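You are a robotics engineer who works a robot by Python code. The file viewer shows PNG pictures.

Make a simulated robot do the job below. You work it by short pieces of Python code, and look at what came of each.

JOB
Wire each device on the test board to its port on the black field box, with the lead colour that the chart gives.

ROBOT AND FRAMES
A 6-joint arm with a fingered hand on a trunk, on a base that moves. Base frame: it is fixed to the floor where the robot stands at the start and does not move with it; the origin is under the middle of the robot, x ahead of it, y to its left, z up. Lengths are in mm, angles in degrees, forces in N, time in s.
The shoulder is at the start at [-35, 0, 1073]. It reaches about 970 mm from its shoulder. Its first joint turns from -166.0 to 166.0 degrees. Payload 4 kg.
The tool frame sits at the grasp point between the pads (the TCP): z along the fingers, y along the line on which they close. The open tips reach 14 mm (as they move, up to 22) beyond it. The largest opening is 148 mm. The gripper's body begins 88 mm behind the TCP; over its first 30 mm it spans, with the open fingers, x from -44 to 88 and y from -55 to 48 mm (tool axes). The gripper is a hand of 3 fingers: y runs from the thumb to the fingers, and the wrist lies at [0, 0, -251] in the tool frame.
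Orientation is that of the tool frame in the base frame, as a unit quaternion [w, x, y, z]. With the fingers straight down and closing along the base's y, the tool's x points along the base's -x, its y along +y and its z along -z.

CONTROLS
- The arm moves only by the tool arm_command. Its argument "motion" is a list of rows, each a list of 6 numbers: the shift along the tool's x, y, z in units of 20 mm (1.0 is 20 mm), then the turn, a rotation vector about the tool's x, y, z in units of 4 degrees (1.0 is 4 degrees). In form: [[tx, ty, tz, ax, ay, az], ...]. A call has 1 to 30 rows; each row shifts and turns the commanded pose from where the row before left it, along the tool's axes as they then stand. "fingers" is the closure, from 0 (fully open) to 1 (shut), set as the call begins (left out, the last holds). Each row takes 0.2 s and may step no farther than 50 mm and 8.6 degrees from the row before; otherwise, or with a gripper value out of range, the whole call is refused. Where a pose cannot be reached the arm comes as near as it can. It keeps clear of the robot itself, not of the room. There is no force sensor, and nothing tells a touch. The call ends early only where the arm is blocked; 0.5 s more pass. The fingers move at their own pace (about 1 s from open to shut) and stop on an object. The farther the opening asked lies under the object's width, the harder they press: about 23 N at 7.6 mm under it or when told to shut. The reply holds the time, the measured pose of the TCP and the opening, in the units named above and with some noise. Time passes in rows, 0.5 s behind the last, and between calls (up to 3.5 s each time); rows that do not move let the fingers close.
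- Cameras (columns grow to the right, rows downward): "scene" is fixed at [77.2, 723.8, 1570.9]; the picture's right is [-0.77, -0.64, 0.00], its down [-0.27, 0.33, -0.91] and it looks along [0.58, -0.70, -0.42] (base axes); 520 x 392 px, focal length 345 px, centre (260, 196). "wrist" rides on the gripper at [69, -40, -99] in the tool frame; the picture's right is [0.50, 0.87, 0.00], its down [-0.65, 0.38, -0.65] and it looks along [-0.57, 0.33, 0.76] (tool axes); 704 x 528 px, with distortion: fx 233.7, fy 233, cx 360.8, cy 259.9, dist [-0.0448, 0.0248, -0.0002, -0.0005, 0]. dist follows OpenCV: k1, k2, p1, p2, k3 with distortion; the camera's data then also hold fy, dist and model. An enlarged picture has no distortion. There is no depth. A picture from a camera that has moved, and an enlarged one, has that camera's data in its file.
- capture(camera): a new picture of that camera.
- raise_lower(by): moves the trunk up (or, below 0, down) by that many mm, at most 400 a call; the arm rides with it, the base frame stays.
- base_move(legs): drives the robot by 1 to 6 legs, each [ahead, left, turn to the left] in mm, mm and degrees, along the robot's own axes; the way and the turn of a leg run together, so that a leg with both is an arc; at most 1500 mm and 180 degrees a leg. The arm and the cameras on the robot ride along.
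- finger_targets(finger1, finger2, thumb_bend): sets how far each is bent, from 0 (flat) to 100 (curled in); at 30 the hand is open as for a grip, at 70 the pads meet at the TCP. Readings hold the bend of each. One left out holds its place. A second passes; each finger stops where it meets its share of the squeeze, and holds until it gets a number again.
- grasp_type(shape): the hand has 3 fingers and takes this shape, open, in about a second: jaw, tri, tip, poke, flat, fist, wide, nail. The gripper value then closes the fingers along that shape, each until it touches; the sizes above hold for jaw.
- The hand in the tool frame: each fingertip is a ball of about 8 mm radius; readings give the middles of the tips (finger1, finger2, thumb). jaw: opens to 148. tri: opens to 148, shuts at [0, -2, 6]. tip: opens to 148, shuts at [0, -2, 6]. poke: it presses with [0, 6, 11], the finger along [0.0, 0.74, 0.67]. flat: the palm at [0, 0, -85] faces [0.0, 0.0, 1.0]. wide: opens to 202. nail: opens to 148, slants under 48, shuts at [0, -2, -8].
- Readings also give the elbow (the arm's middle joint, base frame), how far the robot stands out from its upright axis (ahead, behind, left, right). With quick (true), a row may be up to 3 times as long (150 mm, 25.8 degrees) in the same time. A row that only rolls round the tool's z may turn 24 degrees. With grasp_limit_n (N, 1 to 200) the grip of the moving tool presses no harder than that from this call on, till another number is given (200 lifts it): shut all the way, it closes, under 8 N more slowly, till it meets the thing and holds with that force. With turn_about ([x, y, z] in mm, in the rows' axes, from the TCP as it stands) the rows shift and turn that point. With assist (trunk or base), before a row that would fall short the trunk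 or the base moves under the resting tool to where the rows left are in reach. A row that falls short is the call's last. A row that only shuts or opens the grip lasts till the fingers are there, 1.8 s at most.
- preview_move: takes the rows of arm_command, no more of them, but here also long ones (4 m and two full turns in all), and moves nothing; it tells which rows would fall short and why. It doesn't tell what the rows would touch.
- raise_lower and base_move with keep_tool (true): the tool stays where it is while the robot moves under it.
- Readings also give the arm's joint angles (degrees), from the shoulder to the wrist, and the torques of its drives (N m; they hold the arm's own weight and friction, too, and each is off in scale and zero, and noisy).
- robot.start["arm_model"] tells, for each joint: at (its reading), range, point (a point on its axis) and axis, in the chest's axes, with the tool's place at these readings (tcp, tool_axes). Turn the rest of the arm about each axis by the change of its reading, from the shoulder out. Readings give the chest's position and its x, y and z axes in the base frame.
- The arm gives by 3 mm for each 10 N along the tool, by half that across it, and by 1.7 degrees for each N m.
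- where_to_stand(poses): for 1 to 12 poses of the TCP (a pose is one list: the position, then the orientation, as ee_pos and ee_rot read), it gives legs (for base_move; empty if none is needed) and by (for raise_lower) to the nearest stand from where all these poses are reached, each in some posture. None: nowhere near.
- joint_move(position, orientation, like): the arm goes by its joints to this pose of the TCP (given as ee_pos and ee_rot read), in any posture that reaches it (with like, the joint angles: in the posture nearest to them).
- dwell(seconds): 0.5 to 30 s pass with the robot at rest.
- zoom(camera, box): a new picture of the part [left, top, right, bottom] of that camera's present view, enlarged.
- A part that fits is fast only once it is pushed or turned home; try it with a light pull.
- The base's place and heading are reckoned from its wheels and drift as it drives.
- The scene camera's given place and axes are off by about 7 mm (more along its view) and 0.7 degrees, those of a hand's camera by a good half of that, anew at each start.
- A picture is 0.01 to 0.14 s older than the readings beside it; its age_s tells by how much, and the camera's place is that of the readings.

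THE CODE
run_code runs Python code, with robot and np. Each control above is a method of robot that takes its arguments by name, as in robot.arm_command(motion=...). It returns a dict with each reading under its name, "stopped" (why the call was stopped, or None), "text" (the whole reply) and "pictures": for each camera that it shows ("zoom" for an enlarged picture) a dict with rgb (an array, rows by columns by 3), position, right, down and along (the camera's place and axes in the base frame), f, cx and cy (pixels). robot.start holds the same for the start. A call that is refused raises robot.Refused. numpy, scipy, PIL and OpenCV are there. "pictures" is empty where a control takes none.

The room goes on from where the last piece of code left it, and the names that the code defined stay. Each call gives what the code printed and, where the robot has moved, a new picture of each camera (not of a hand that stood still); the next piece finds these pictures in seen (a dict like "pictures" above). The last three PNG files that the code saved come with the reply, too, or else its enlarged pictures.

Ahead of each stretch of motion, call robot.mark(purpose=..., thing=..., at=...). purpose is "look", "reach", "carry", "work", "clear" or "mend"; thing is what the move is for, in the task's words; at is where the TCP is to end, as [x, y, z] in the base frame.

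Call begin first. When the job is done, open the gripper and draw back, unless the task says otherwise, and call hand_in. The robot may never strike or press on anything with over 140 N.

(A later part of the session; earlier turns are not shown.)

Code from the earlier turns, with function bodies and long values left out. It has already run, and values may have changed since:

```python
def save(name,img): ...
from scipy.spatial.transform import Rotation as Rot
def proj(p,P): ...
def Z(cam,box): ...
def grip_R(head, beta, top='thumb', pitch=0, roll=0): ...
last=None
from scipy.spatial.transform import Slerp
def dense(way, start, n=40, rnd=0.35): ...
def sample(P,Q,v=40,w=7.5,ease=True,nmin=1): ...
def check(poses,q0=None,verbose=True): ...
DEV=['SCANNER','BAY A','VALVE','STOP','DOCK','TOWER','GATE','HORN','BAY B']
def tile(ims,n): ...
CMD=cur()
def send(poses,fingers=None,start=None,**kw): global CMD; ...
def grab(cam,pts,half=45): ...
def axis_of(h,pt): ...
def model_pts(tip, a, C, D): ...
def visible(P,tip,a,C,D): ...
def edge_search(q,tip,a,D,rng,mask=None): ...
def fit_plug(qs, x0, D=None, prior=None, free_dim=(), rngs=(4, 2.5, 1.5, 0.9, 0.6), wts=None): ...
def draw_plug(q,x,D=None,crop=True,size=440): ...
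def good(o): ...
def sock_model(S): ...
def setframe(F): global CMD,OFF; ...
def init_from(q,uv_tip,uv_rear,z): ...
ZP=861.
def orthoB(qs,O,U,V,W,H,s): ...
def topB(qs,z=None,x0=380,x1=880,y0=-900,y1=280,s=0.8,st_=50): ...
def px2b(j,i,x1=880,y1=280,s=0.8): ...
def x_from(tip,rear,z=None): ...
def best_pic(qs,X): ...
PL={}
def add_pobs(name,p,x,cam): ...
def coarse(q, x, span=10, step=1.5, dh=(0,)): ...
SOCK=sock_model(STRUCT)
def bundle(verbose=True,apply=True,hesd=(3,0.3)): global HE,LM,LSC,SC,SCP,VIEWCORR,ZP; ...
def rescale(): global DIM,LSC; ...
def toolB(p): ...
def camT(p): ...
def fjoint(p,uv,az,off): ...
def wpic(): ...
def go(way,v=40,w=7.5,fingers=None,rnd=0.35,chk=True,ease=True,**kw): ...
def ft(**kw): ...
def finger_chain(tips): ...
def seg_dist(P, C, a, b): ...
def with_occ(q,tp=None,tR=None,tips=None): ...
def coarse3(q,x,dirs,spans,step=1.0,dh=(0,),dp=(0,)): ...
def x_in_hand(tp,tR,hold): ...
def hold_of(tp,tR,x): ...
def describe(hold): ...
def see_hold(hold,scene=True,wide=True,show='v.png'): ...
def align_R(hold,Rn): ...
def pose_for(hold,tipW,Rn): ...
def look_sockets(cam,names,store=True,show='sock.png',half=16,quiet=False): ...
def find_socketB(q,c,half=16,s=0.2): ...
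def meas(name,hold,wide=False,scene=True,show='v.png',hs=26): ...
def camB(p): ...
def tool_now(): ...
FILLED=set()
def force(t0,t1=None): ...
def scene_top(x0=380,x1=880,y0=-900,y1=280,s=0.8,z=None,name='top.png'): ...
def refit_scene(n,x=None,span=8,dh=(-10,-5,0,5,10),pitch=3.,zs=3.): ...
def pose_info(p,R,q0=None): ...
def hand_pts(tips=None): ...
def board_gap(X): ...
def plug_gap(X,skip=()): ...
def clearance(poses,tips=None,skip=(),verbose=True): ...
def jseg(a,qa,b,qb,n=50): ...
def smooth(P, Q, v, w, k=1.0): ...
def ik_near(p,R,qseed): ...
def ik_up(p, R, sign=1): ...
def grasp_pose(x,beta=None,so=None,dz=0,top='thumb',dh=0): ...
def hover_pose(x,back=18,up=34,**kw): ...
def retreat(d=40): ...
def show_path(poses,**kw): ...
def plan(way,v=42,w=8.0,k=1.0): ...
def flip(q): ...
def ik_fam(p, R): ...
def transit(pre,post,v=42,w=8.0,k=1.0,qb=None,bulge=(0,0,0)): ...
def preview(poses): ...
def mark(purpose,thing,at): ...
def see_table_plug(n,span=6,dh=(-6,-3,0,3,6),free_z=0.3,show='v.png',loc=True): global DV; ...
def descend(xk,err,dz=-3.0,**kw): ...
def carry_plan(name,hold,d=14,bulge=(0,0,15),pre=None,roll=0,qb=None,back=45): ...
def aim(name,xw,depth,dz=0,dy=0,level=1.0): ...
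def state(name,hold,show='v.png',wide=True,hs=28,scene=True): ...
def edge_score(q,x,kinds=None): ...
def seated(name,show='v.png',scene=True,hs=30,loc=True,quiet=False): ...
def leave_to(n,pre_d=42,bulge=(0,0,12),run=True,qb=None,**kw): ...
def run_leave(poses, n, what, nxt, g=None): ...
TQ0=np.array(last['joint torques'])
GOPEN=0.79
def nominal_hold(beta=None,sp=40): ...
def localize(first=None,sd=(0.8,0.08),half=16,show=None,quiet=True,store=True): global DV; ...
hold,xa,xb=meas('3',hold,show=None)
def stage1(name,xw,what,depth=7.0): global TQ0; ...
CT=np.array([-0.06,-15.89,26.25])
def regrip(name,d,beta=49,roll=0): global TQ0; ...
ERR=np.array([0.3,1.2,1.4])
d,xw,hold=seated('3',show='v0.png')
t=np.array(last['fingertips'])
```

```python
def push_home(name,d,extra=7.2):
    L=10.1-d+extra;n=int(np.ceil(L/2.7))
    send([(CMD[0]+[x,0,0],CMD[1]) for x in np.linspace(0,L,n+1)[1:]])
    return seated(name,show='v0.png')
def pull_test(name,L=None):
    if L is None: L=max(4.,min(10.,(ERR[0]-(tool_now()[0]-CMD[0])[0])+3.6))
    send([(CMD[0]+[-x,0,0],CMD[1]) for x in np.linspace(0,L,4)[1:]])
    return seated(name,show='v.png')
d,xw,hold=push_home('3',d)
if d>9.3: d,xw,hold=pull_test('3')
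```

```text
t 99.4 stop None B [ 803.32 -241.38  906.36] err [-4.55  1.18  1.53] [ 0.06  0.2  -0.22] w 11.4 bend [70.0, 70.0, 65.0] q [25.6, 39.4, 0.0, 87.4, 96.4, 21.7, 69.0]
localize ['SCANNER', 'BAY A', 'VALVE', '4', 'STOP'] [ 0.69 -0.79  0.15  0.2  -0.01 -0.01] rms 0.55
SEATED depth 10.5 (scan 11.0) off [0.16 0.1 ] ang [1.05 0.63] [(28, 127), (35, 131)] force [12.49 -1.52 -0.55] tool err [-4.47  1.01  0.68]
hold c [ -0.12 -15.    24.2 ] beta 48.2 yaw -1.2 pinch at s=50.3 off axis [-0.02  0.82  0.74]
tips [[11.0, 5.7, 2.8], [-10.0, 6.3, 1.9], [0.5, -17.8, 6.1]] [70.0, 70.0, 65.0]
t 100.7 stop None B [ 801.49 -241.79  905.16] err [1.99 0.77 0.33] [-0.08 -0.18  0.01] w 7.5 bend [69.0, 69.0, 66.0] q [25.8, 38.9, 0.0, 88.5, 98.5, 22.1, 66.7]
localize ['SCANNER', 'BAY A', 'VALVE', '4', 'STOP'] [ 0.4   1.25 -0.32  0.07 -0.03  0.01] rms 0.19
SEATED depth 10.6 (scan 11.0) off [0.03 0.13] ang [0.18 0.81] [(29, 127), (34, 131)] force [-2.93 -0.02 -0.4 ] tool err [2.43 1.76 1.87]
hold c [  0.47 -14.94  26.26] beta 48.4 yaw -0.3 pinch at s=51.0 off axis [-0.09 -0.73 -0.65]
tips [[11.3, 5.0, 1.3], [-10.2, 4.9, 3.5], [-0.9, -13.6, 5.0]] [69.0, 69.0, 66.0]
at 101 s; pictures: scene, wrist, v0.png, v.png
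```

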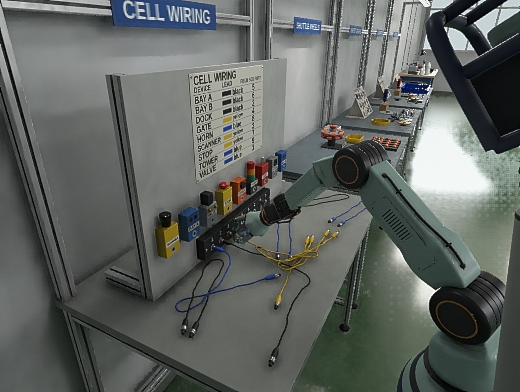

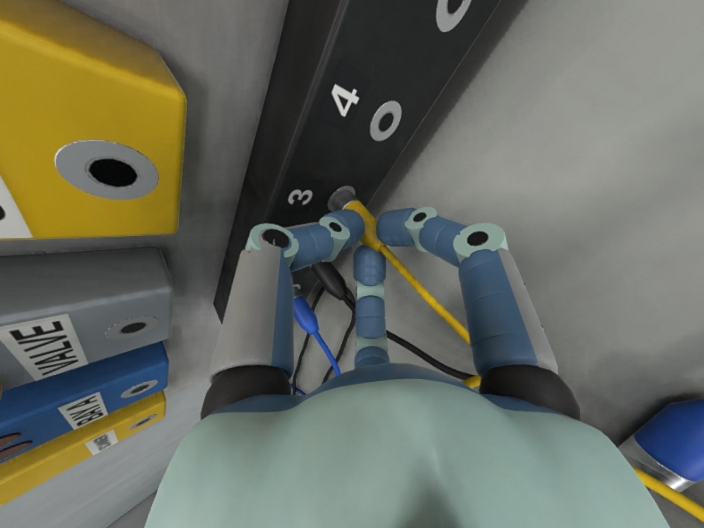

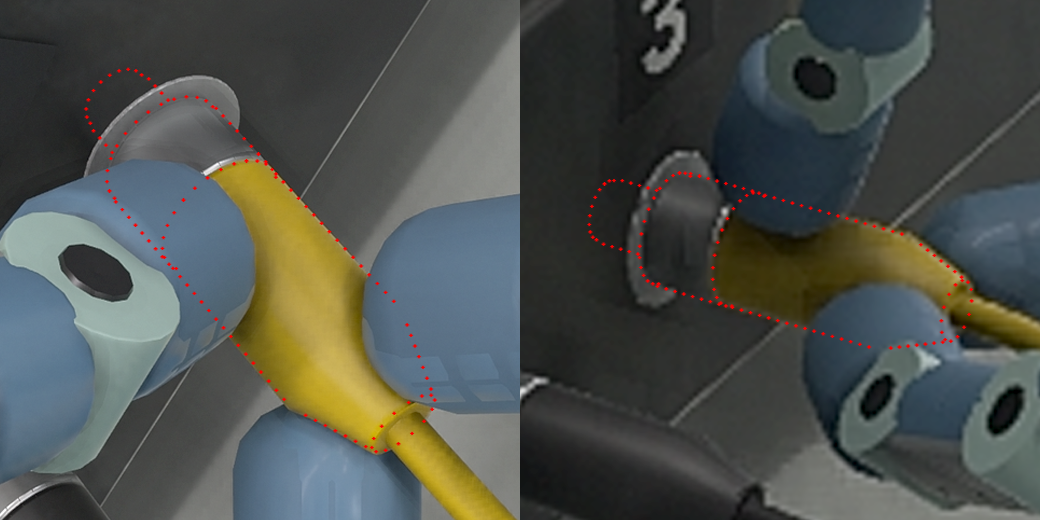

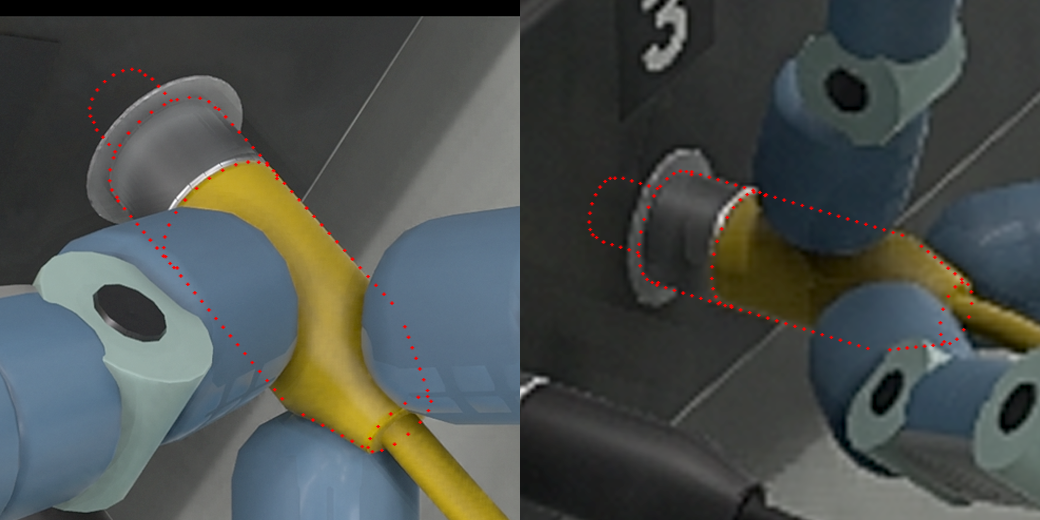

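```python
FILLED.add('3')
PL['K1a']=np.array([728,167,ZP,122,0.]);PL['K1b']=np.array([700,163,ZP,107,0.])
save('v0.png',tile([refit_scene(n) for n in('B1a','K1a','K1b','Y1a')],4))
def board_gap(X):
    def box(lo,hi): return np.linalg.norm(np.maximum(np.maximum(np.array(lo)-X,X-np.array(hi)),0),axis=-1)
    g=np.minimum(box([841,-597,872],[882,-93,952]),box([882,-815,845],[920,125,1500]))
    for d in DEV:
        y=SOCK[d][1];g=np.minimum(g,box([841,y-29,988],[882,y+29,1135]))
        if d in('VALVE','DOCK','HORN'): g=np.minimum(g,box([832,y-21,1042],[841,y+21,1075]))
    return g
poses=leave_to('B1a');preview(poses);
```

```text
B1a [ 605.6  -148.66  855.17 -130.94    0.  ] [(118, 129)]
K1a [728.43 167.26 855.17 118.08  -0.03] [(113, 143)]
K1b [699.83 165.18 855.17 105.42   0.  ] [(106, 143)]
Y1a [545.36 -33.11 855.17 101.3   -0.  ] [(111, 143)]
ik ok True n 20 end [ -1.  48.   0.  66. 149. -89. 141.] min [ -1.  24.   0.  66.  98. -89.  66.] max [ 27.  48.   0. 103. 149.  23. 141.] maxstep 8.3
clearance {'board': (16.8, 'tip', 0), 'table': (32.4, 'tip', 19), 'plugs': (12.0, 'j3', 0)}
[[ 800. -243.  905.   26.   39.   89.   99.   23.   66.]
 [ 762. -236.  938.   26.   30.   98.  100.   18.   70.]
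 [ 745. -221.  941.   20.   26.  102.  108.    4.   77.]
 [ 728. -205.  941.   15.   25.  103.  112.  -10.   89.]
 [ 712. -189.  940.    9.   25.  101.  119.  -24.   98.]
 [ 696. -174.  938.    5.   27.   97.  125.  -38.  107.]
 [ 680. -159.  934.    1.   30.   92.  131.  -52.  115.]
 [ 665. -145.  929.   -1.   35.   84.  137.  -65.  123.]
 [ 651. -131.  923.   -1.   40.   75.  142.  -77.  131.]
 [ 635. -118.  912.   -1.   46.   66.  148.  -89.  140.]]
every row is in reach
fingertips at the last pose, as now bent (base frame): [[635.0, 20.0, 897.0], [653.0, 9.0, 896.0], [637.0, 1.0, 908.0]]
at 101 s; pictures: scene, wrist, v0.png
```

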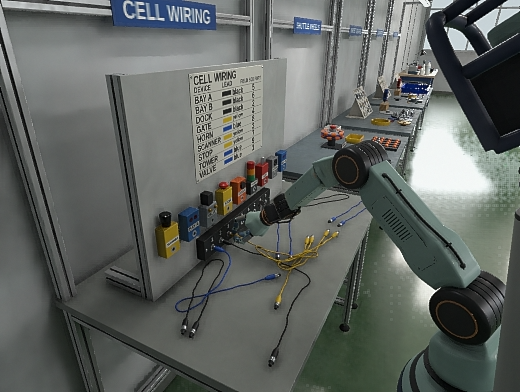

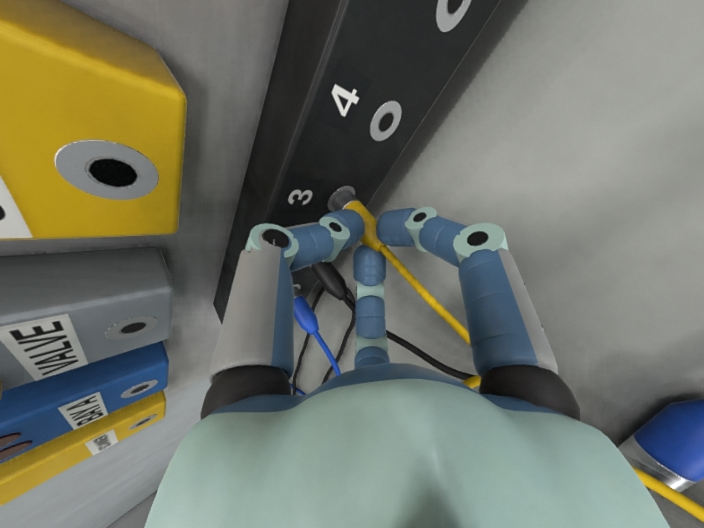

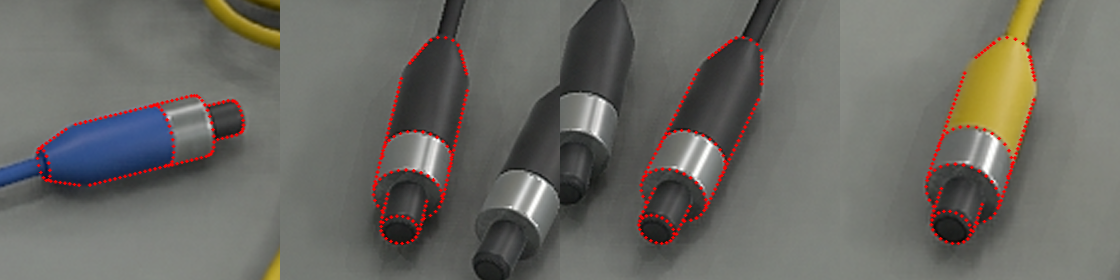

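```python
xk,err=run_leave(poses,'B1a','yellow lead','blue lead, second plug')
def pinch(xk,err,dz=-3.5,**kw):
    descend(xk,err,dz=dz,**kw)
    ft(finger1=78,finger2=78,thumb_bend=66)
    return see_hold(nominal_hold(),show='v0.png')
if np.linalg.norm((xk-PL['B1a'])[:2])<4:
    hold,xw=pinch(xk,err)
```

```text
t 105.8 stop None B [ 631.39 -118.91  897.76] err [0.87 1.01 0.42] [ 0.11 -0.07  0.01] w 31.6 bend [62.0, 62.0, 61.0] q [-0.9, 48.1, 0.0, 65.6, 148.7, -89.4, 141.4]
[[19.7, 11.9, 6.0], [-19.8, 12.8, 6.1], [0.0, -22.7, 6.0]]
B1a [ 605.25 -149.21  855.77 -130.69    0.25] [(101, 127)] moved [-0.35 -0.55  0.6   0.25  0.24] tool err [-0.23  0.63  0.83]
t 107.2 stop None B [ 618.09 -133.69  865.26] err [0.81 2.43 1.73] [ 0.33 -0.27  0.04] w 32.2 bend [63.0, 63.0, 61.0] q [0.5, 49.0, 0.0, 69.7, 147.9, -84.3, 142.9]
tips [[19.3, 10.0, 5.1], [-19.2, 10.2, 5.0], [0.0, -22.7, 6.0]] [array([ 607.1, -118.3,  855.5]), array([ 636.4, -143.3,  855.4])] tool err [2.01 2.41 2.58] [1.06, -20.44, -0.47, -4.64, -0.11, -0.01, -0.02]
t 108.1 bend [67.0, 66.0, 65.0] w 10.5 tips [[12.8, 5.7, 5.0], [-14.5, 6.4, 5.9], [-0.2, -15.6, 5.8]] None
plug [ 604.84 -148.84  856.48 -131.59    0.63] [(76, 129)]
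hold c [ 0.26 -7.85 19.6 ] beta 43.3 yaw 0.8 pinch at s=39.8 off axis [-0.84 -0.54 -0.56]
at 108 s; pictures: scene, wrist, v.png, v0.png
```

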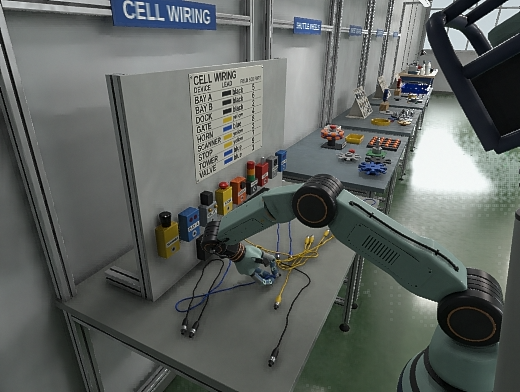

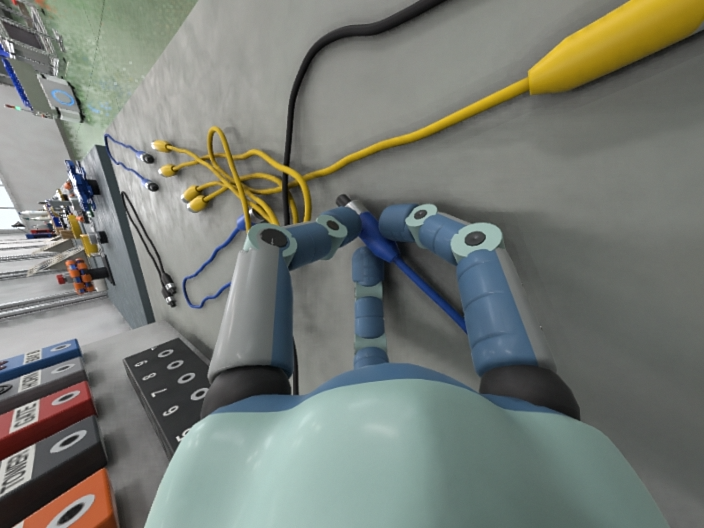

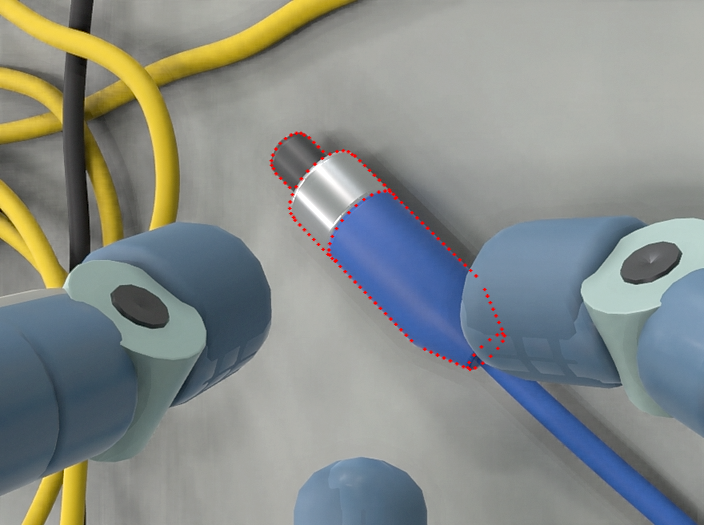

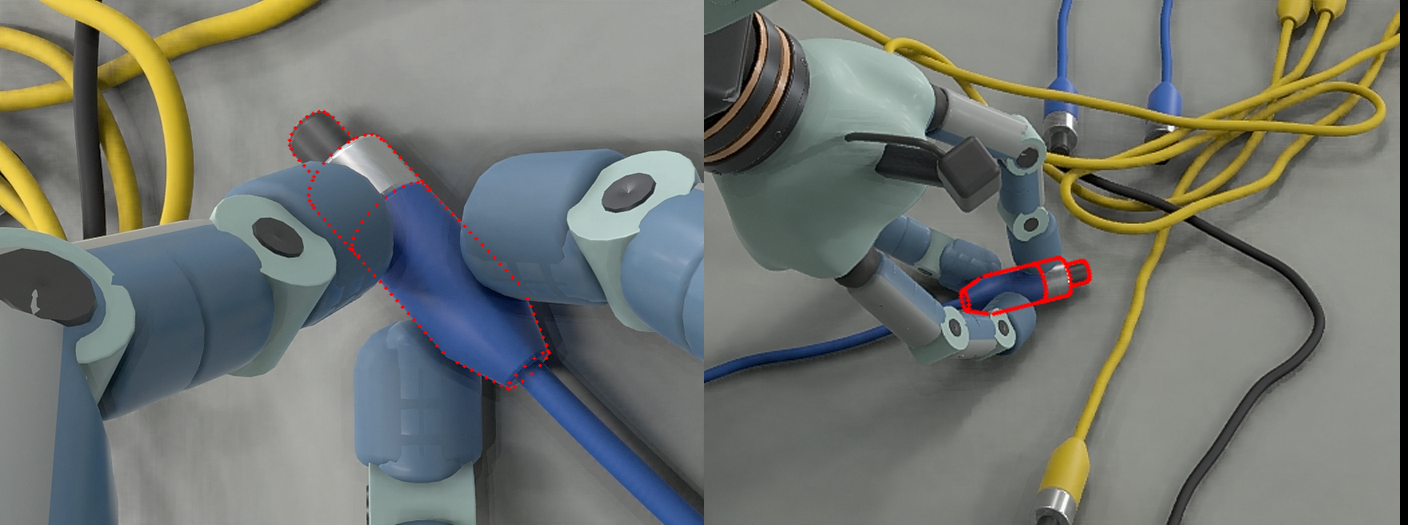

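```python
def lift_pre(h=28): return [(CMD[0]+[0,0,h],CMD[1])]
def carry(name,hold,what,bulge=(0,0,15),run=True,**kw):
    poses=carry_plan(name,hold,pre=lift_pre(),bulge=bulge,**kw)
    # start gently
    poses=[(CMD[0]+0.4*(poses[0][0]-CMD[0]),Slerp([0,1],Rot.from_matrix([CMD[1],poses[0][1]]))(0.4).as_matrix())]+poses
    show_path(poses)
    ok,Qs=check(poses,verbose=False)
    if not run or not ok or np.abs(np.diff(Qs,axis=0)).max()>25: return poses
    mark('carry',what,poses[-1][0])
    r=send(poses);print(r['fingertips'])
    localize(name);out=meas(name,hold,wide=True);print(tool_now()[0]-CMD[0])
    return out
out=carry('VALVE',hold,'blue lead, second plug, to VALVE',bulge=(-10,-10,10))
hold,xa,xb=out
```

```text
ik ok True n 20 end [ 17.  23.   0.  92.  50.  19. 121.] min [ -3.  14.   0.  70.  50. -85. 113.] max [ 18.  49.   0. 114. 148.  19. 143.] maxstep 9.5
clearance {'board': (20.4, 'j3', 19), 'table': (3.2, 'tip', 0), 'plugs': (83.9, 'tip', 19)}
[[ 617. -136.  871.    0.   48.   71.  147.  -84.  143.]
 [ 623. -138.  901.   -1.   43.   77.  143.  -80.  140.]
 [ 633. -143.  917.   -3.   36.   87.  133.  -69.  137.]
 [ 644. -146.  934.   -3.   29.   97.  124.  -58.  133.]
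 [ 656. -149.  951.   -1.   23.  106.  113.  -46.  130.]
 [ 671. -151.  968.    2.   18.  111.  103.  -33.  126.]
 [ 688. -152.  984.    7.   15.  114.   91.  -20.  122.]
 [ 707. -151.  999.   12.   14.  113.   80.   -6.  117.]
 [ 726. -149. 1012.   16.   15.  108.   67.    7.  114.]
 [ 769. -146. 1017.   18.   21.   96.   53.   19.  116.]]
t 112.6 stop None B [ 788.39 -146.22 1010.46] err [ 0.85  0.28 -2.03] [ 0.01  0.03 -0.04] w 10.4 bend [67.0, 66.0, 65.0] q [17.2, 23.7, 0.0, 92.0, 48.9, 19.0, 121.5]
[[12.8, 5.7, 5.0], [-13.1, 7.1, 6.2], [-0.2, -15.6, 5.8]]
localize ['VALVE'] [ 0.28 -0.87 -0.19 -0.02 -0.   -0.01] rms 0.06
wrist: tip [-13.67  -4.39   5.05] ang [-6.94 13.14] [(62, 126)]
both: tip [-13.65  -4.38   5.04] ang [-7.01 13.23] [(62, 126), (6, 131)]
hold c [ 2.51 -9.07 19.39] beta 30.0 yaw 7.4 pinch at s=40.5 off axis [-0.03 -2.11 -3.64]
[ 1.13  1.01 -0.22]
at 117 s; pictures: scene, wrist, v.png
```

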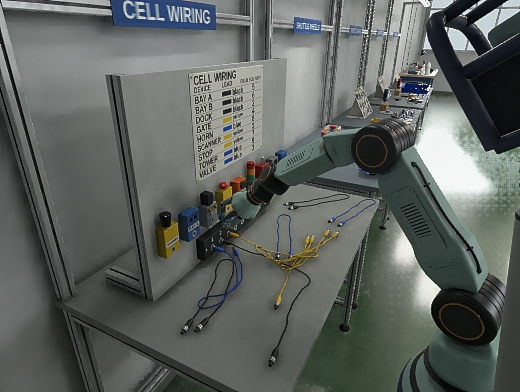

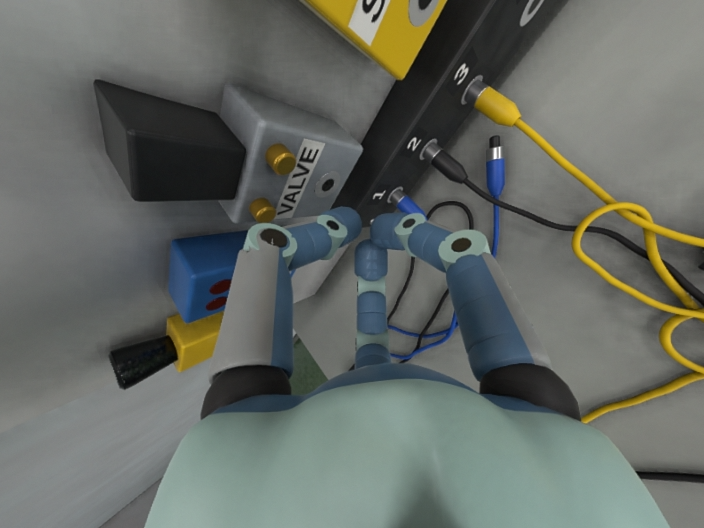

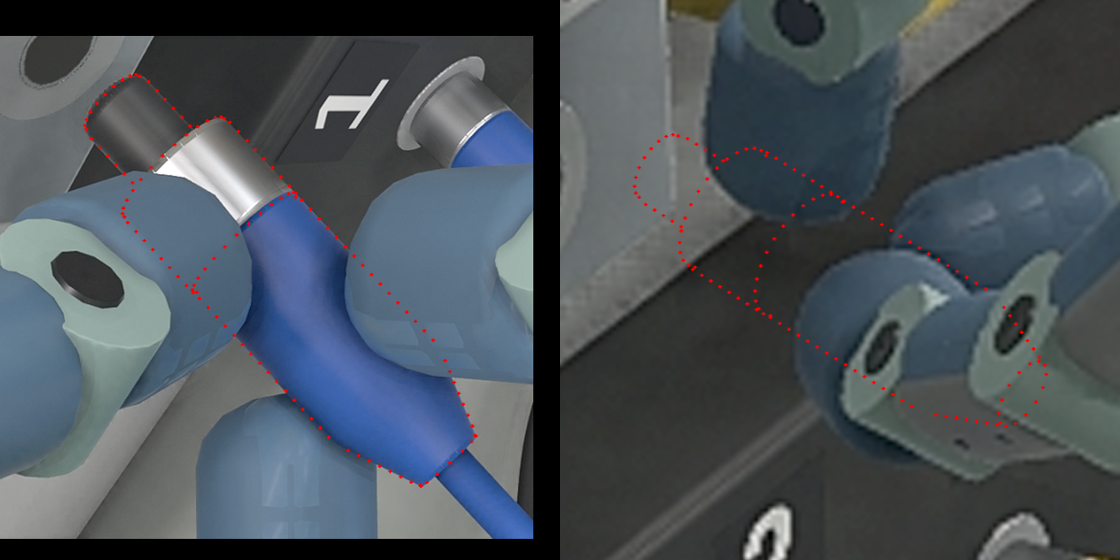

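```python
MISHAPS=['Y1b: taper pinch slipped on table (no drop)','B1a dropped from in front of VALVE onto table']
print(last['fingertips'])
SQ,_=scene_top(y0=-450,y1=260,s=0.5)
def wrist_top(x0,x1,y0,y1,s=0.4,z=None,name='topw.png',st_=25):
    base=wpic();bq=camB(base)
    g=np.array([[x,y,ZP] for x in np.arange(x0,x1+1,12) for y in np.arange(y0,y1+1,12)]);g=g[(g-bq['position'])@bq['along']>20];uv=proj(bq,g)
    cells=set((int(u//140),int(v//105)) for u,v in uv if 0<=u<704 and 0<=v<528);qs=[]
    for i,j in sorted(cells):
        l=min(max(i*140-18,0),704-176);t=min(max(j*105-13,0),528-132)
        p=Z('wrist',[l,t,l+176,t+132]);p['cam']='wrist';qs.append(camB(p))
    im=topB(qs,z,x0,x1,y0,y1,s,st_)
    if name: save(name,im)
    return qs,im
WQ,_=wrist_top(560,860,-330,30,s=0.35)
```

```text
[[12.8, 5.7, 5.0], [-13.1, 7.1, 6.2], [-0.2, -15.6, 5.8]]
at 117 s; pictures: top.png, topw.png
```

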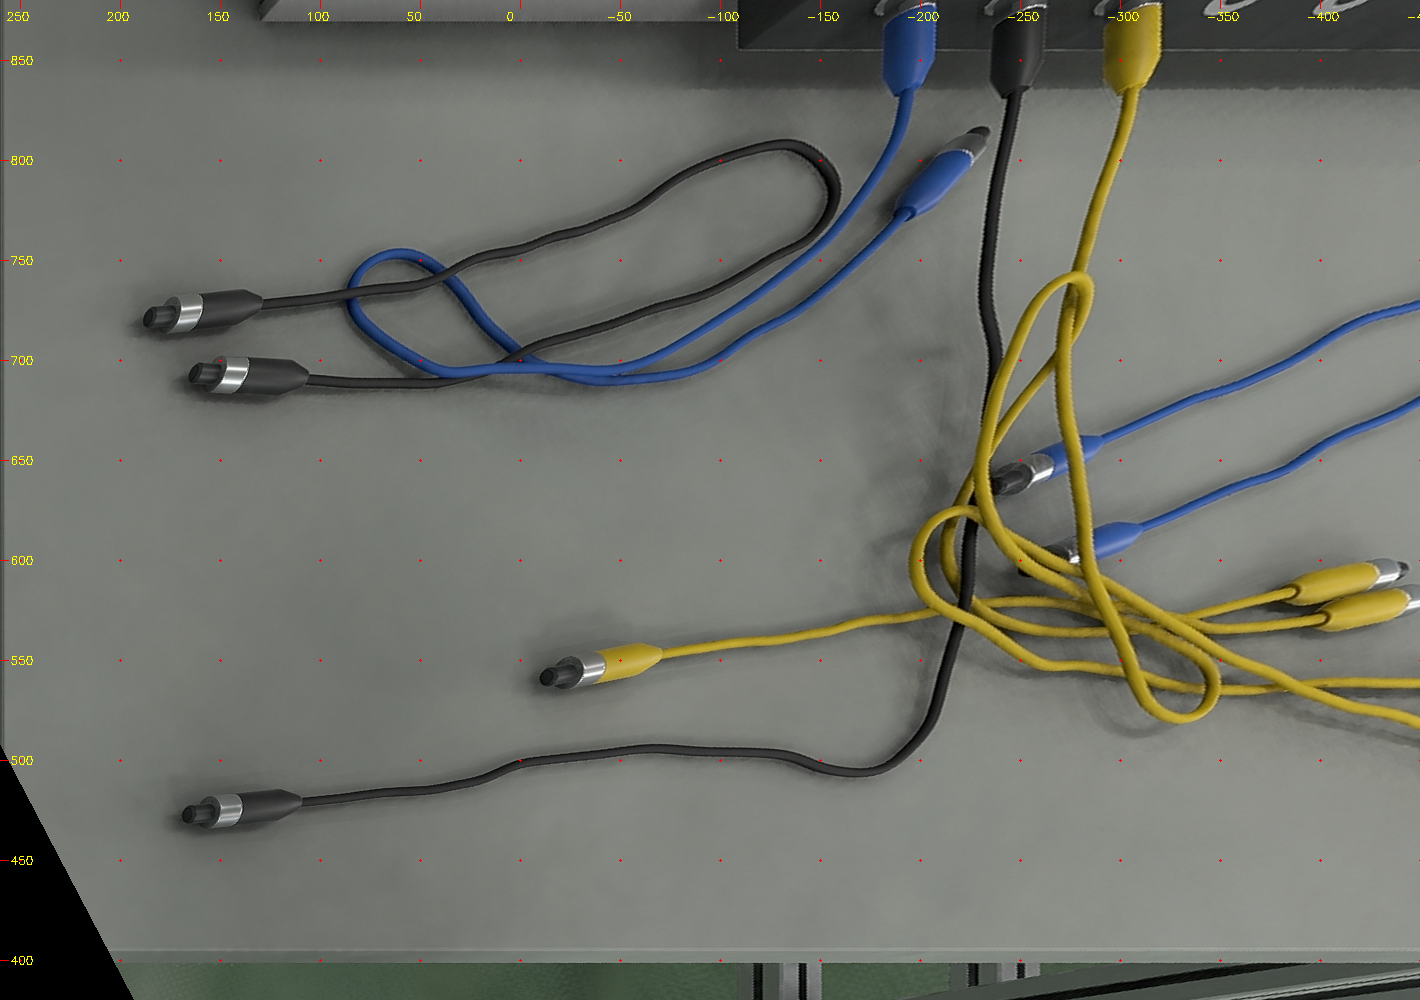

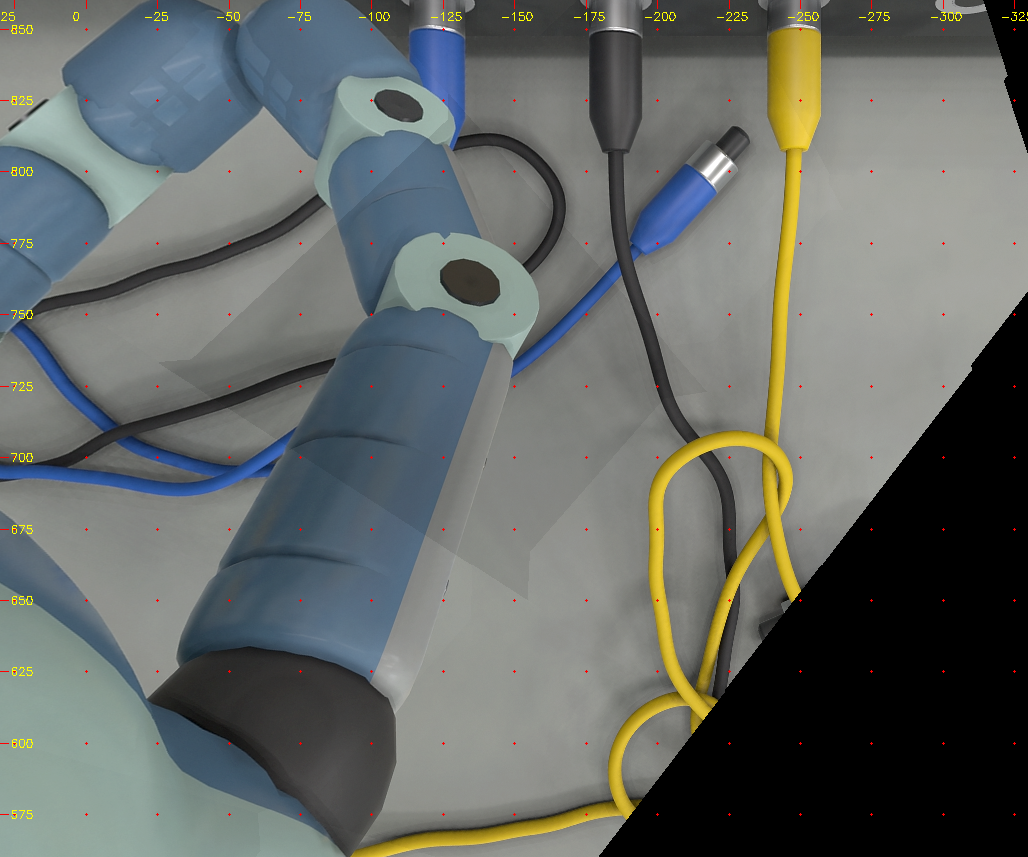

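```python
Rc_=grip_R(-40,35);cp=np.array([727,-145,ZP+0.3])
pc=cp-Rc_@np.array([0,9.4,6.])
mark('mend','blue lead, second plug',pc)
a_=axis_of(-40,0)
poses=transit([(CMD[0]+[-30,0,0],CMD[1])],[(pc+[0,0,55]-22*a_,Rc_),(pc+[0,0,24]-10*a_,Rc_)],qb=None)
show_path(poses)
```

```text
ik ok True n 8 end [  6.  29.   0. 101. 118. -20.  90.] min [  6.  19.   0.  92.  49. -21.  87.] max [ 18.  29.   0. 107. 121.  19. 122.] maxstep 24.5
clearance {'board': (38.9, 'j3', 0), 'table': (21.5, 'tip', 7), 'plugs': (44.8, 'tip', 7)}
[[ 769. -146. 1012.   18.   21.   97.   55.   18.  115.]
 [ 742. -142.  980.   14.   19.  106.   74.    4.  109.]
 [ 727. -138.  949.    9.   21.  107.  105.  -10.   91.]
 [ 718. -137.  907.    6.   27.  102.  121.  -21.   87.]]
at 117 s; pictures: none, as the robot has not moved
```

```python
poses=transit([(CMD[0]+[-30,0,0],CMD[1])],[(pc+[0,0,55]-22*a_-ERR,Rc_),(pc+[0,0,24]-10*a_-ERR,Rc_)],v=22,w=4.5)
check(poses)
r=send(poses,fingers=0.83);print(r['fingertips'])
DV=None
WQ,im=wrist_top(660,830,-250,-60,s=0.25,z=ZP-5,st_=10)
PL['B1a']=np.array([797,-214,ZP,-40,0.]);xk,err=see_table_plug('B1a',span=8)
```

```text
ik ok True n 13 end [  6.  30.   0. 101. 118. -20.  90.] min [  6.  19.   0.  92.  49. -21.  86.] max [ 18.  30.   0. 107. 121.  19. 122.] maxstep 14.6
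t 119.8 stop None B [ 722.84 -141.16  889.66] err [0.54 1.35 1.28] [ 0.12 -0.25 -0.1 ] w 26.4 bend [63.0, 63.0, 63.0] q [6.0, 29.5, 0.0, 101.0, 117.8, -20.1, 90.2]
[[17.7, 9.6, 6.5], [-17.5, 10.1, 6.9], [-0.3, -20.5, 6.2]]
B1a [ 797.44 -215.81  854.62  -42.54    0.06] [(105, 125)] moved [ 0.44 -1.81 -0.55 -2.54  0.06] tool err [ 0.12  1.14 -0.16]
at 120 s; pictures: scene, wrist, topw.png, v.png
```

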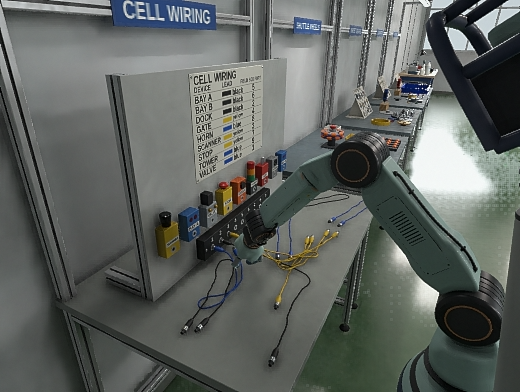

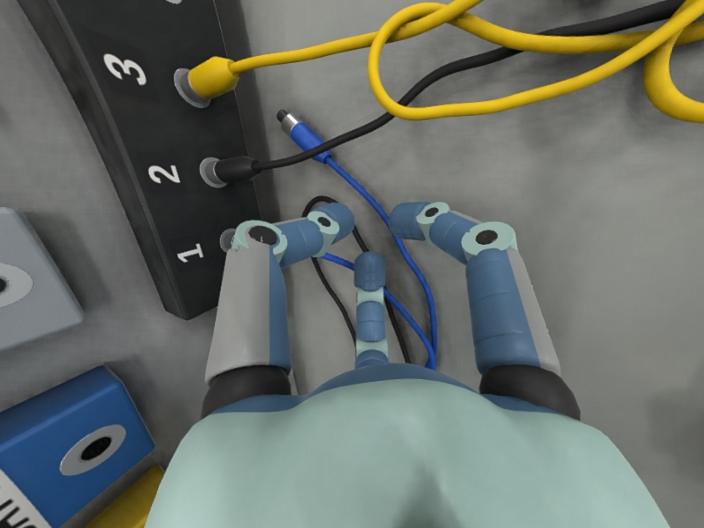

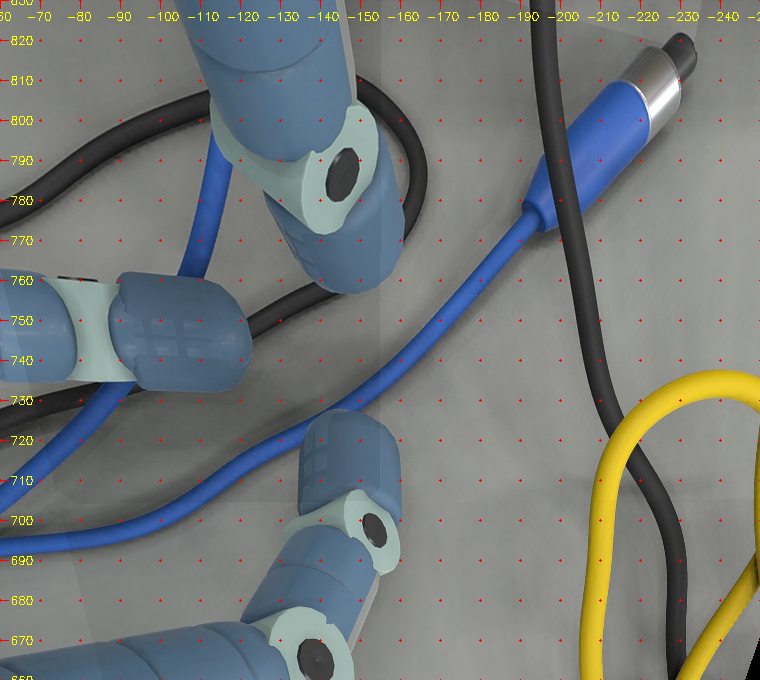

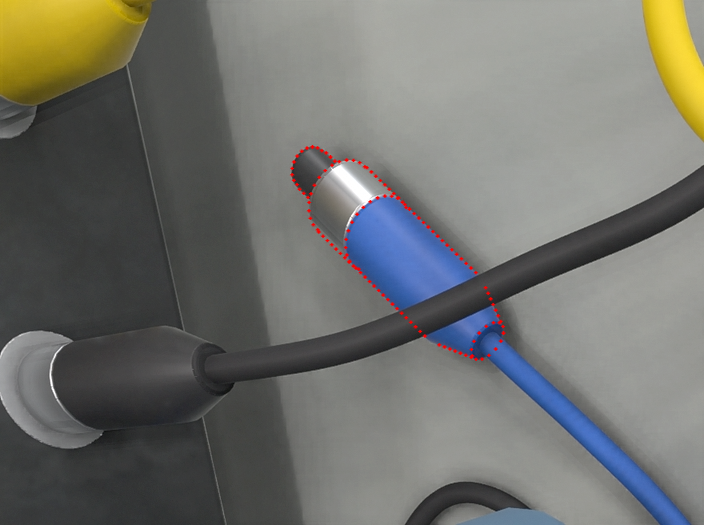

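```python
Rc_=grip_R(-42,35);cp=np.array([744.5,-165,ZP+0.3]);a_=axis_of(-42,0)
pc=cp-Rc_@np.array([0,7.5,6.])-np.array([0.3,1.2,1.0])
r=send(plan([(pc+[0,0,12]-4*a_,Rc_),(pc,Rc_)],v=10,w=4,k=0.6),fingers=0.9)
TQ0=np.array(r['joint torques'])
r=send([(pc+[0,0,-1.5],Rc_),(pc+[0,0,-3.5],Rc_),(pc+[0,0,-3.5],Rc_)],fingers=1.0)
tp,tR=tool_now();print(r['fingertips'],[(tp+tR@np.array(t)).round(1) for t in r['fingertips']],force(TQ0))
r=send(plan([(CMD[0]-28*a_,Rc_)],v=10))
xk,err=see_table_plug('B1a',span=28,dh=(-5,0,5),show='v.png')
s_=grab('scene',[cp-20*a_],half=60)[0];save('v0.png',s_['rgb'])
```

```text
t 121.7 stop None B [ 747.07 -167.3   865.06] err [0.87 0.71 1.37] [ 0.13 -0.11  0.15] w 14.8 bend [67.0, 66.0, 66.0] q [8.0, 35.4, 0.0, 94.1, 121.1, -20.3, 86.7]
t 122.8 stop None B [ 745.24 -165.87  863.56] err [-0.97  2.14  3.37] [ 0.22 -0.16  0.34] w 0.0 bend [70.0, 70.0, 70.0] q [8.0, 35.6, 0.0, 94.3, 120.2, -20.1, 87.6]
[[6.6, 2.5, 7.7], [-6.9, 2.6, 7.6], [0.2, -6.3, 6.9]] [array([ 743.2, -172.6,  856.1]), array([ 752.1, -162.5,  856.1]), array([ 752.5, -172.3,  861.8])] [ 1.72 -2.33 -5.35]
t 124.1 stop None B [ 727.46 -149.45  861.56] err [ 2.06 -0.18  1.37] [ 0.07 -0.28  0.06] w 0.0 bend [70.0, 70.0, 70.0] q [6.3, 33.2, 0.0, 99.4, 112.3, -20.0, 97.2]
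B1a [ 785.42 -196.83  855.43  -40.15    2.22] [(102, 125)] moved [-11.58  17.17   0.26  -0.15   2.22] tool err [ 2.16 -0.62  2.38]
at 124 s; pictures: scene, wrist, v.png, v0.png
```

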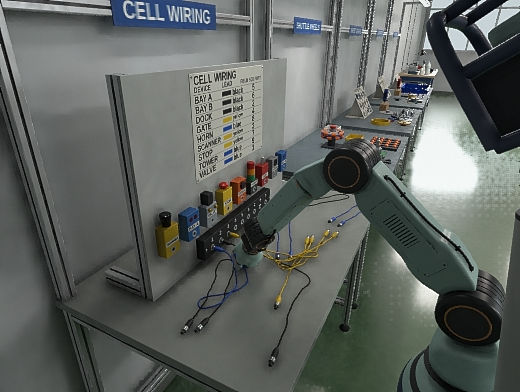

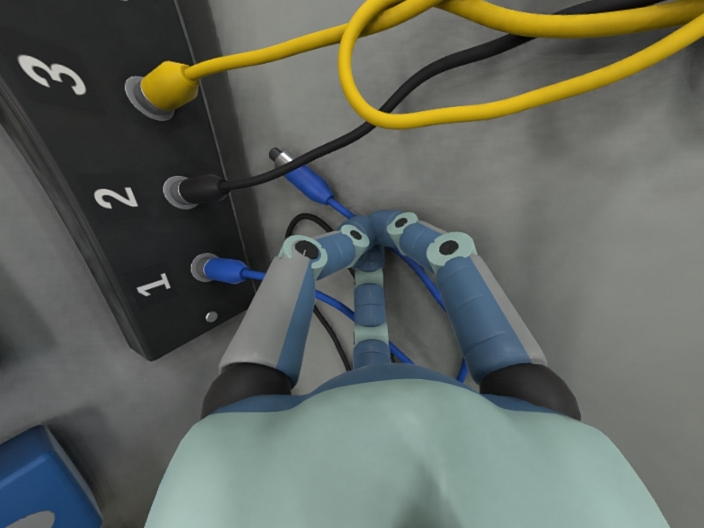

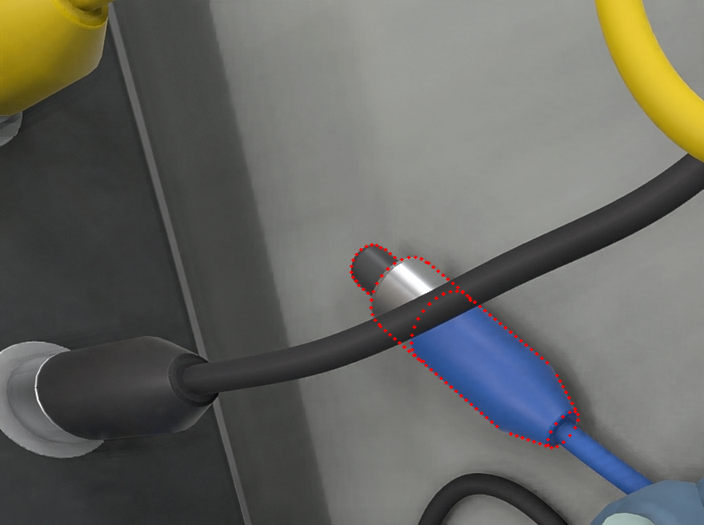

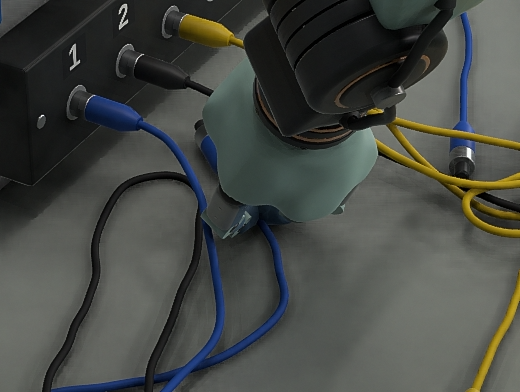

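```python
p0=CMD[0].copy()
way=[(p0+[-35,22,0],grip_R(-36,35)),(p0+[-95,42,0],grip_R(-24,35))]
poses=plan(way,v=16,w=3,k=1);check(poses)
r=send(poses)
PL['B1a']=np.array([CMD[0][0]+72,CMD[0][1]-32,ZP,-25,0.])
xk,err=see_table_plug('B1a',span=20,dh=(-12,-6,0,6,12))
WQ,im=wrist_top(560,780,-230,-20,s=0.3,z=ZP-3,st_=10)
s_=grab('scene',[CMD[0]],half=110)[0];save('v0.png',s_['rgb'])
```

```text
ik ok True n 8 end [  7.  22.   0. 124.  40. -13. 155.] min [  6.  22.   0.  99.  40. -20.  97.] max [  7.  33.   0. 124. 112. -13. 155.] maxstep 13.7
t 126.4 stop None B [ 631.61 -106.78  862.26] err [1.21 0.5  2.07] [-0.07 -0.34 -0.19] w 0.0 bend [70.0, 70.0, 70.0] q [7.4, 22.1, 0.0, 124.3, 40.2, -13.1, 155.1]
B1a [ 701.36 -132.17  856.49  -21.32    2.34] [(118, 125)] moved [-1.04  7.1   1.32  3.68  2.34] tool err [0.74 0.99 3.32]
at 126 s; pictures: scene, wrist, v.png, topw.png, v0.png
```

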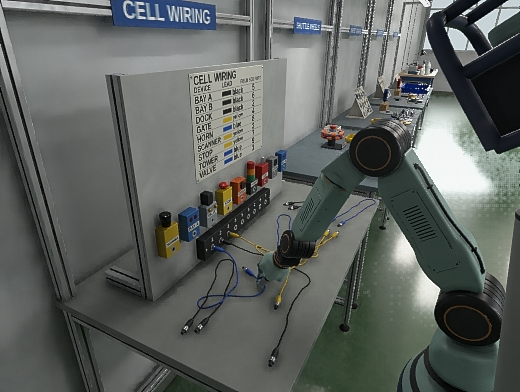

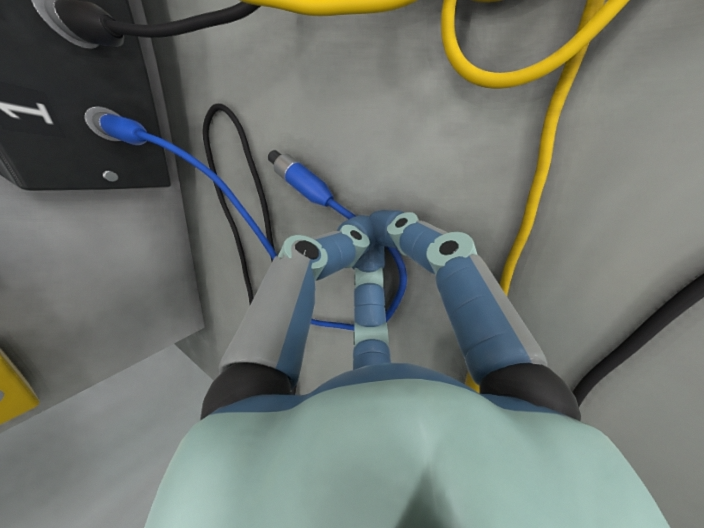

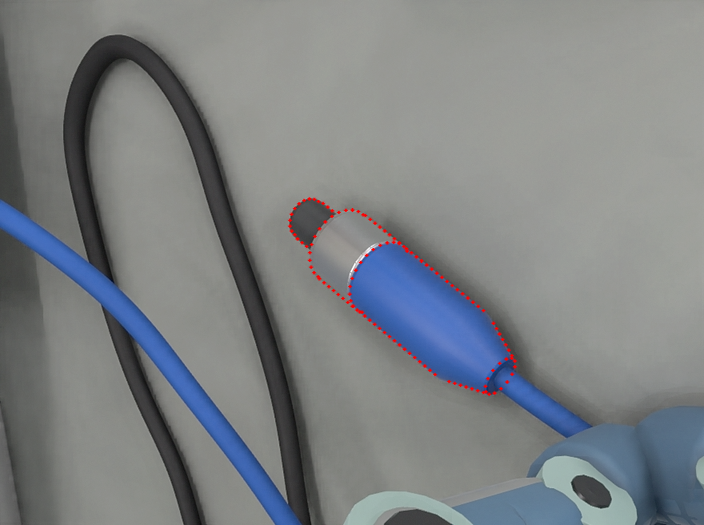

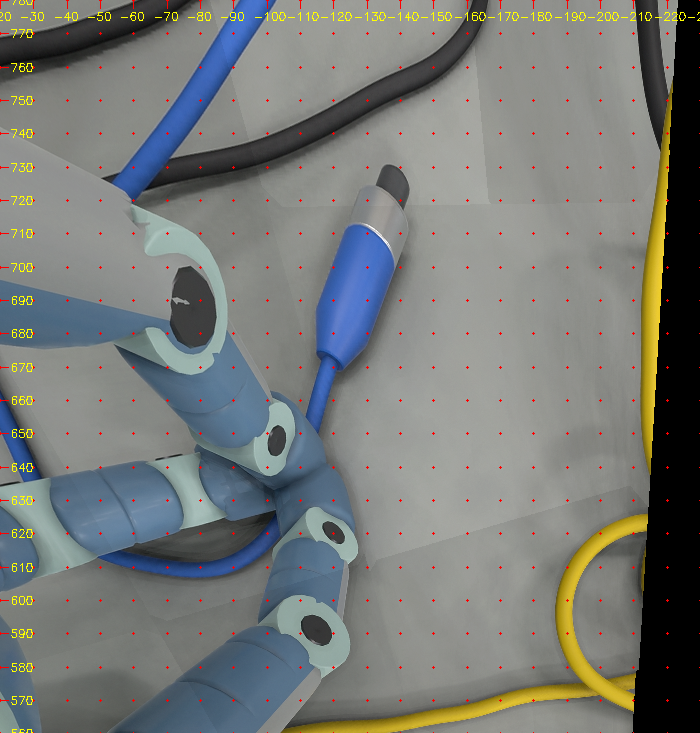

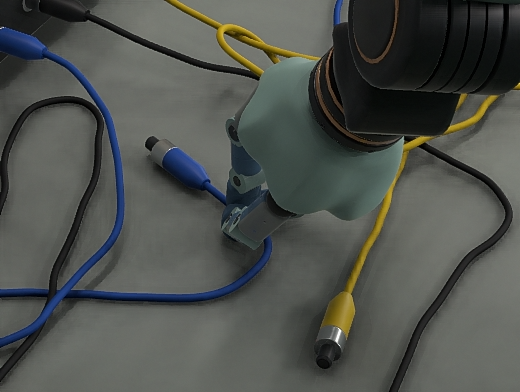

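```python
PL['B1a']=xk.copy();PL['B1a'][2]=ZP;PL['B1a'][4]=0
hv=hover_pose(PL['B1a'],back=18,up=24)
poses=[(CMD[0]+[0,0,3],CMD[1])]+plan([(CMD[0]+[6,-2,20],CMD[1]),(hv[0]-ERR,hv[1])],v=12,w=3);check(poses)
mark('mend','blue lead, second plug',grasp_pose(PL['B1a'])[0])
r=send(poses,fingers=GOPEN)
xk,err=see_table_plug('B1a',span=10,dh=(-8,-4,0,4,8))
pose_info(*grasp_pose(xk));
```

```text
ik ok True n 7 end [  9.  22.   0. 123.  24. -20. 168.] min [  7.  20.   0. 123.  24. -20. 149.] max [  9.  22.   0. 124.  46. -11. 168.] maxstep 8.4
t 128.1 stop None B [ 668.4  -118.28  889.76] err [ 0.91  1.99 -0.18] [ 0.26 -0.07 -0.04] w 31.6 bend [62.0, 62.0, 62.0] q [8.4, 22.2, 0.0, 122.8, 24.2, -19.3, 167.6]
B1a [ 697.3  -137.58  855.84  -22.67    0.34] [(91, 127)] moved [-4.06 -5.41  0.67 -1.35  0.34] tool err [0.57 2.87 1.87]
ok True [  9.  27.   0. 120.  24. -21. 169.] wrist [ 519.  -63. 1047.] elbow [ 349.  -28. 1348.]
at 128 s; pictures: scene, wrist, v.png
```

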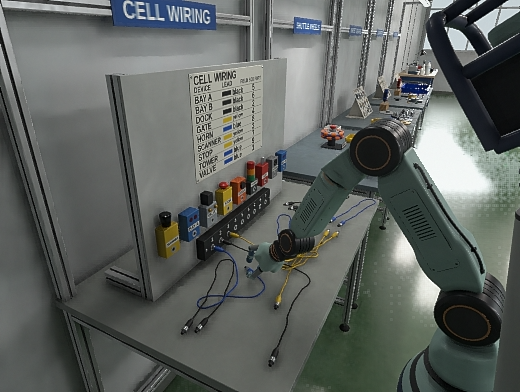

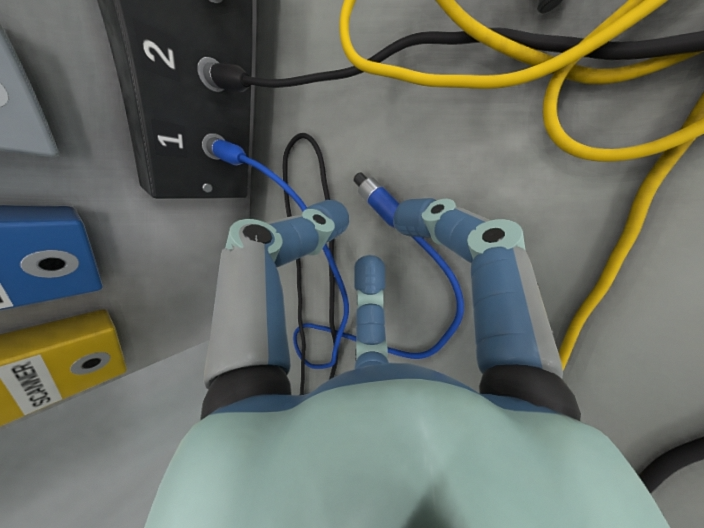

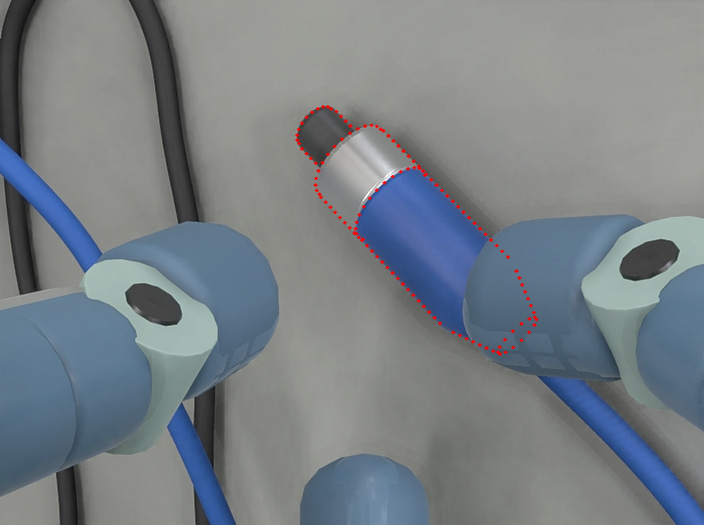

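```python
descend(xk,err,dz=-3.0,beta=42)
ft(finger1=80,finger2=80)
hold,xw=see_hold(nominal_hold(41),show=None)
r=send([(CMD[0]+[0,0,z_],CMD[1]) for z_ in(4,9)]);print(r['fingertips'],r['bend'])
hold,xw=see_hold(hold,show='v0.png')
ft(finger1=88,finger2=88)
hold,xw=see_hold(hold)
```

```text
t 129.6 stop None B [ 680.9  -133.54  865.06] err [0.49 0.1  2.18] [ 0.21 -0.11 -0.05] w 31.4 bend [63.0, 63.0, 62.0] q [9.6, 26.8, 0.0, 118.7, 24.7, -18.1, 167.1]
tips [[19.9, 10.0, 5.3], [-20.0, 9.9, 4.9], [0.0, -24.2, 6.4]] [array([ 669.2, -148.9,  855.6]), array([ 684.3, -112. ,  856. ])] tool err [-0.08  1.62  3.42] [0.49, -15.5, -0.56, -3.33, -0.03, -0.05, 0.01]
t 130.6 bend [66.0, 66.0, 62.0] w 18.4 tips [[14.3, 7.0, 7.4], [-13.3, 7.1, 6.9], [0.0, -24.2, 6.4]] None
plug [ 697.99 -140.07  854.94  -21.36    0.05] [(84, 129)]
hold c [ 0.04 -7.26 20.34] beta 42.4 yaw -1.3 pinch at s=39.5 off axis [ 0.03 -0.07 -0.07]
t 131.4 stop None B [ 682.27 -132.92  871.66] err [ 1.85  0.72 -0.22] [0.09 0.04 0.15] w 19.1 bend [65.0, 65.0, 62.0] q [9.6, 25.9, 0.0, 118.6, 26.2, -17.1, 165.6]
[[14.3, 7.0, 7.4], [-13.3, 7.1, 6.9], [0.0, -24.2, 6.4]] [65.0, 65.0, 62.0]
plug [ 698.47 -139.75  860.58  -22.     -2.7 ] [(81, 127)]
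hold c [ 0.52 -6.13 21.64] beta 45.0 yaw -0.6 pinch at s=39.6 off axis [-0.24 -0.65 -0.65]
t 132.3 bend [67.0, 67.0, 62.0] w 15.0 tips [[12.5, 2.5, 5.1], [-11.7, 3.0, 5.9], [0.0, -24.2, 6.4]] None
plug [ 700.15 -140.73  866.24  -23.48    1.19] [(70, 129)]
hold c [  1.08 -11.29  18.8 ] beta 41.1 yaw 0.9 pinch at s=39.3 off axis [-0.39 -0.52 -0.58]
at 132 s; pictures: scene, wrist, v0.png, v.png
```

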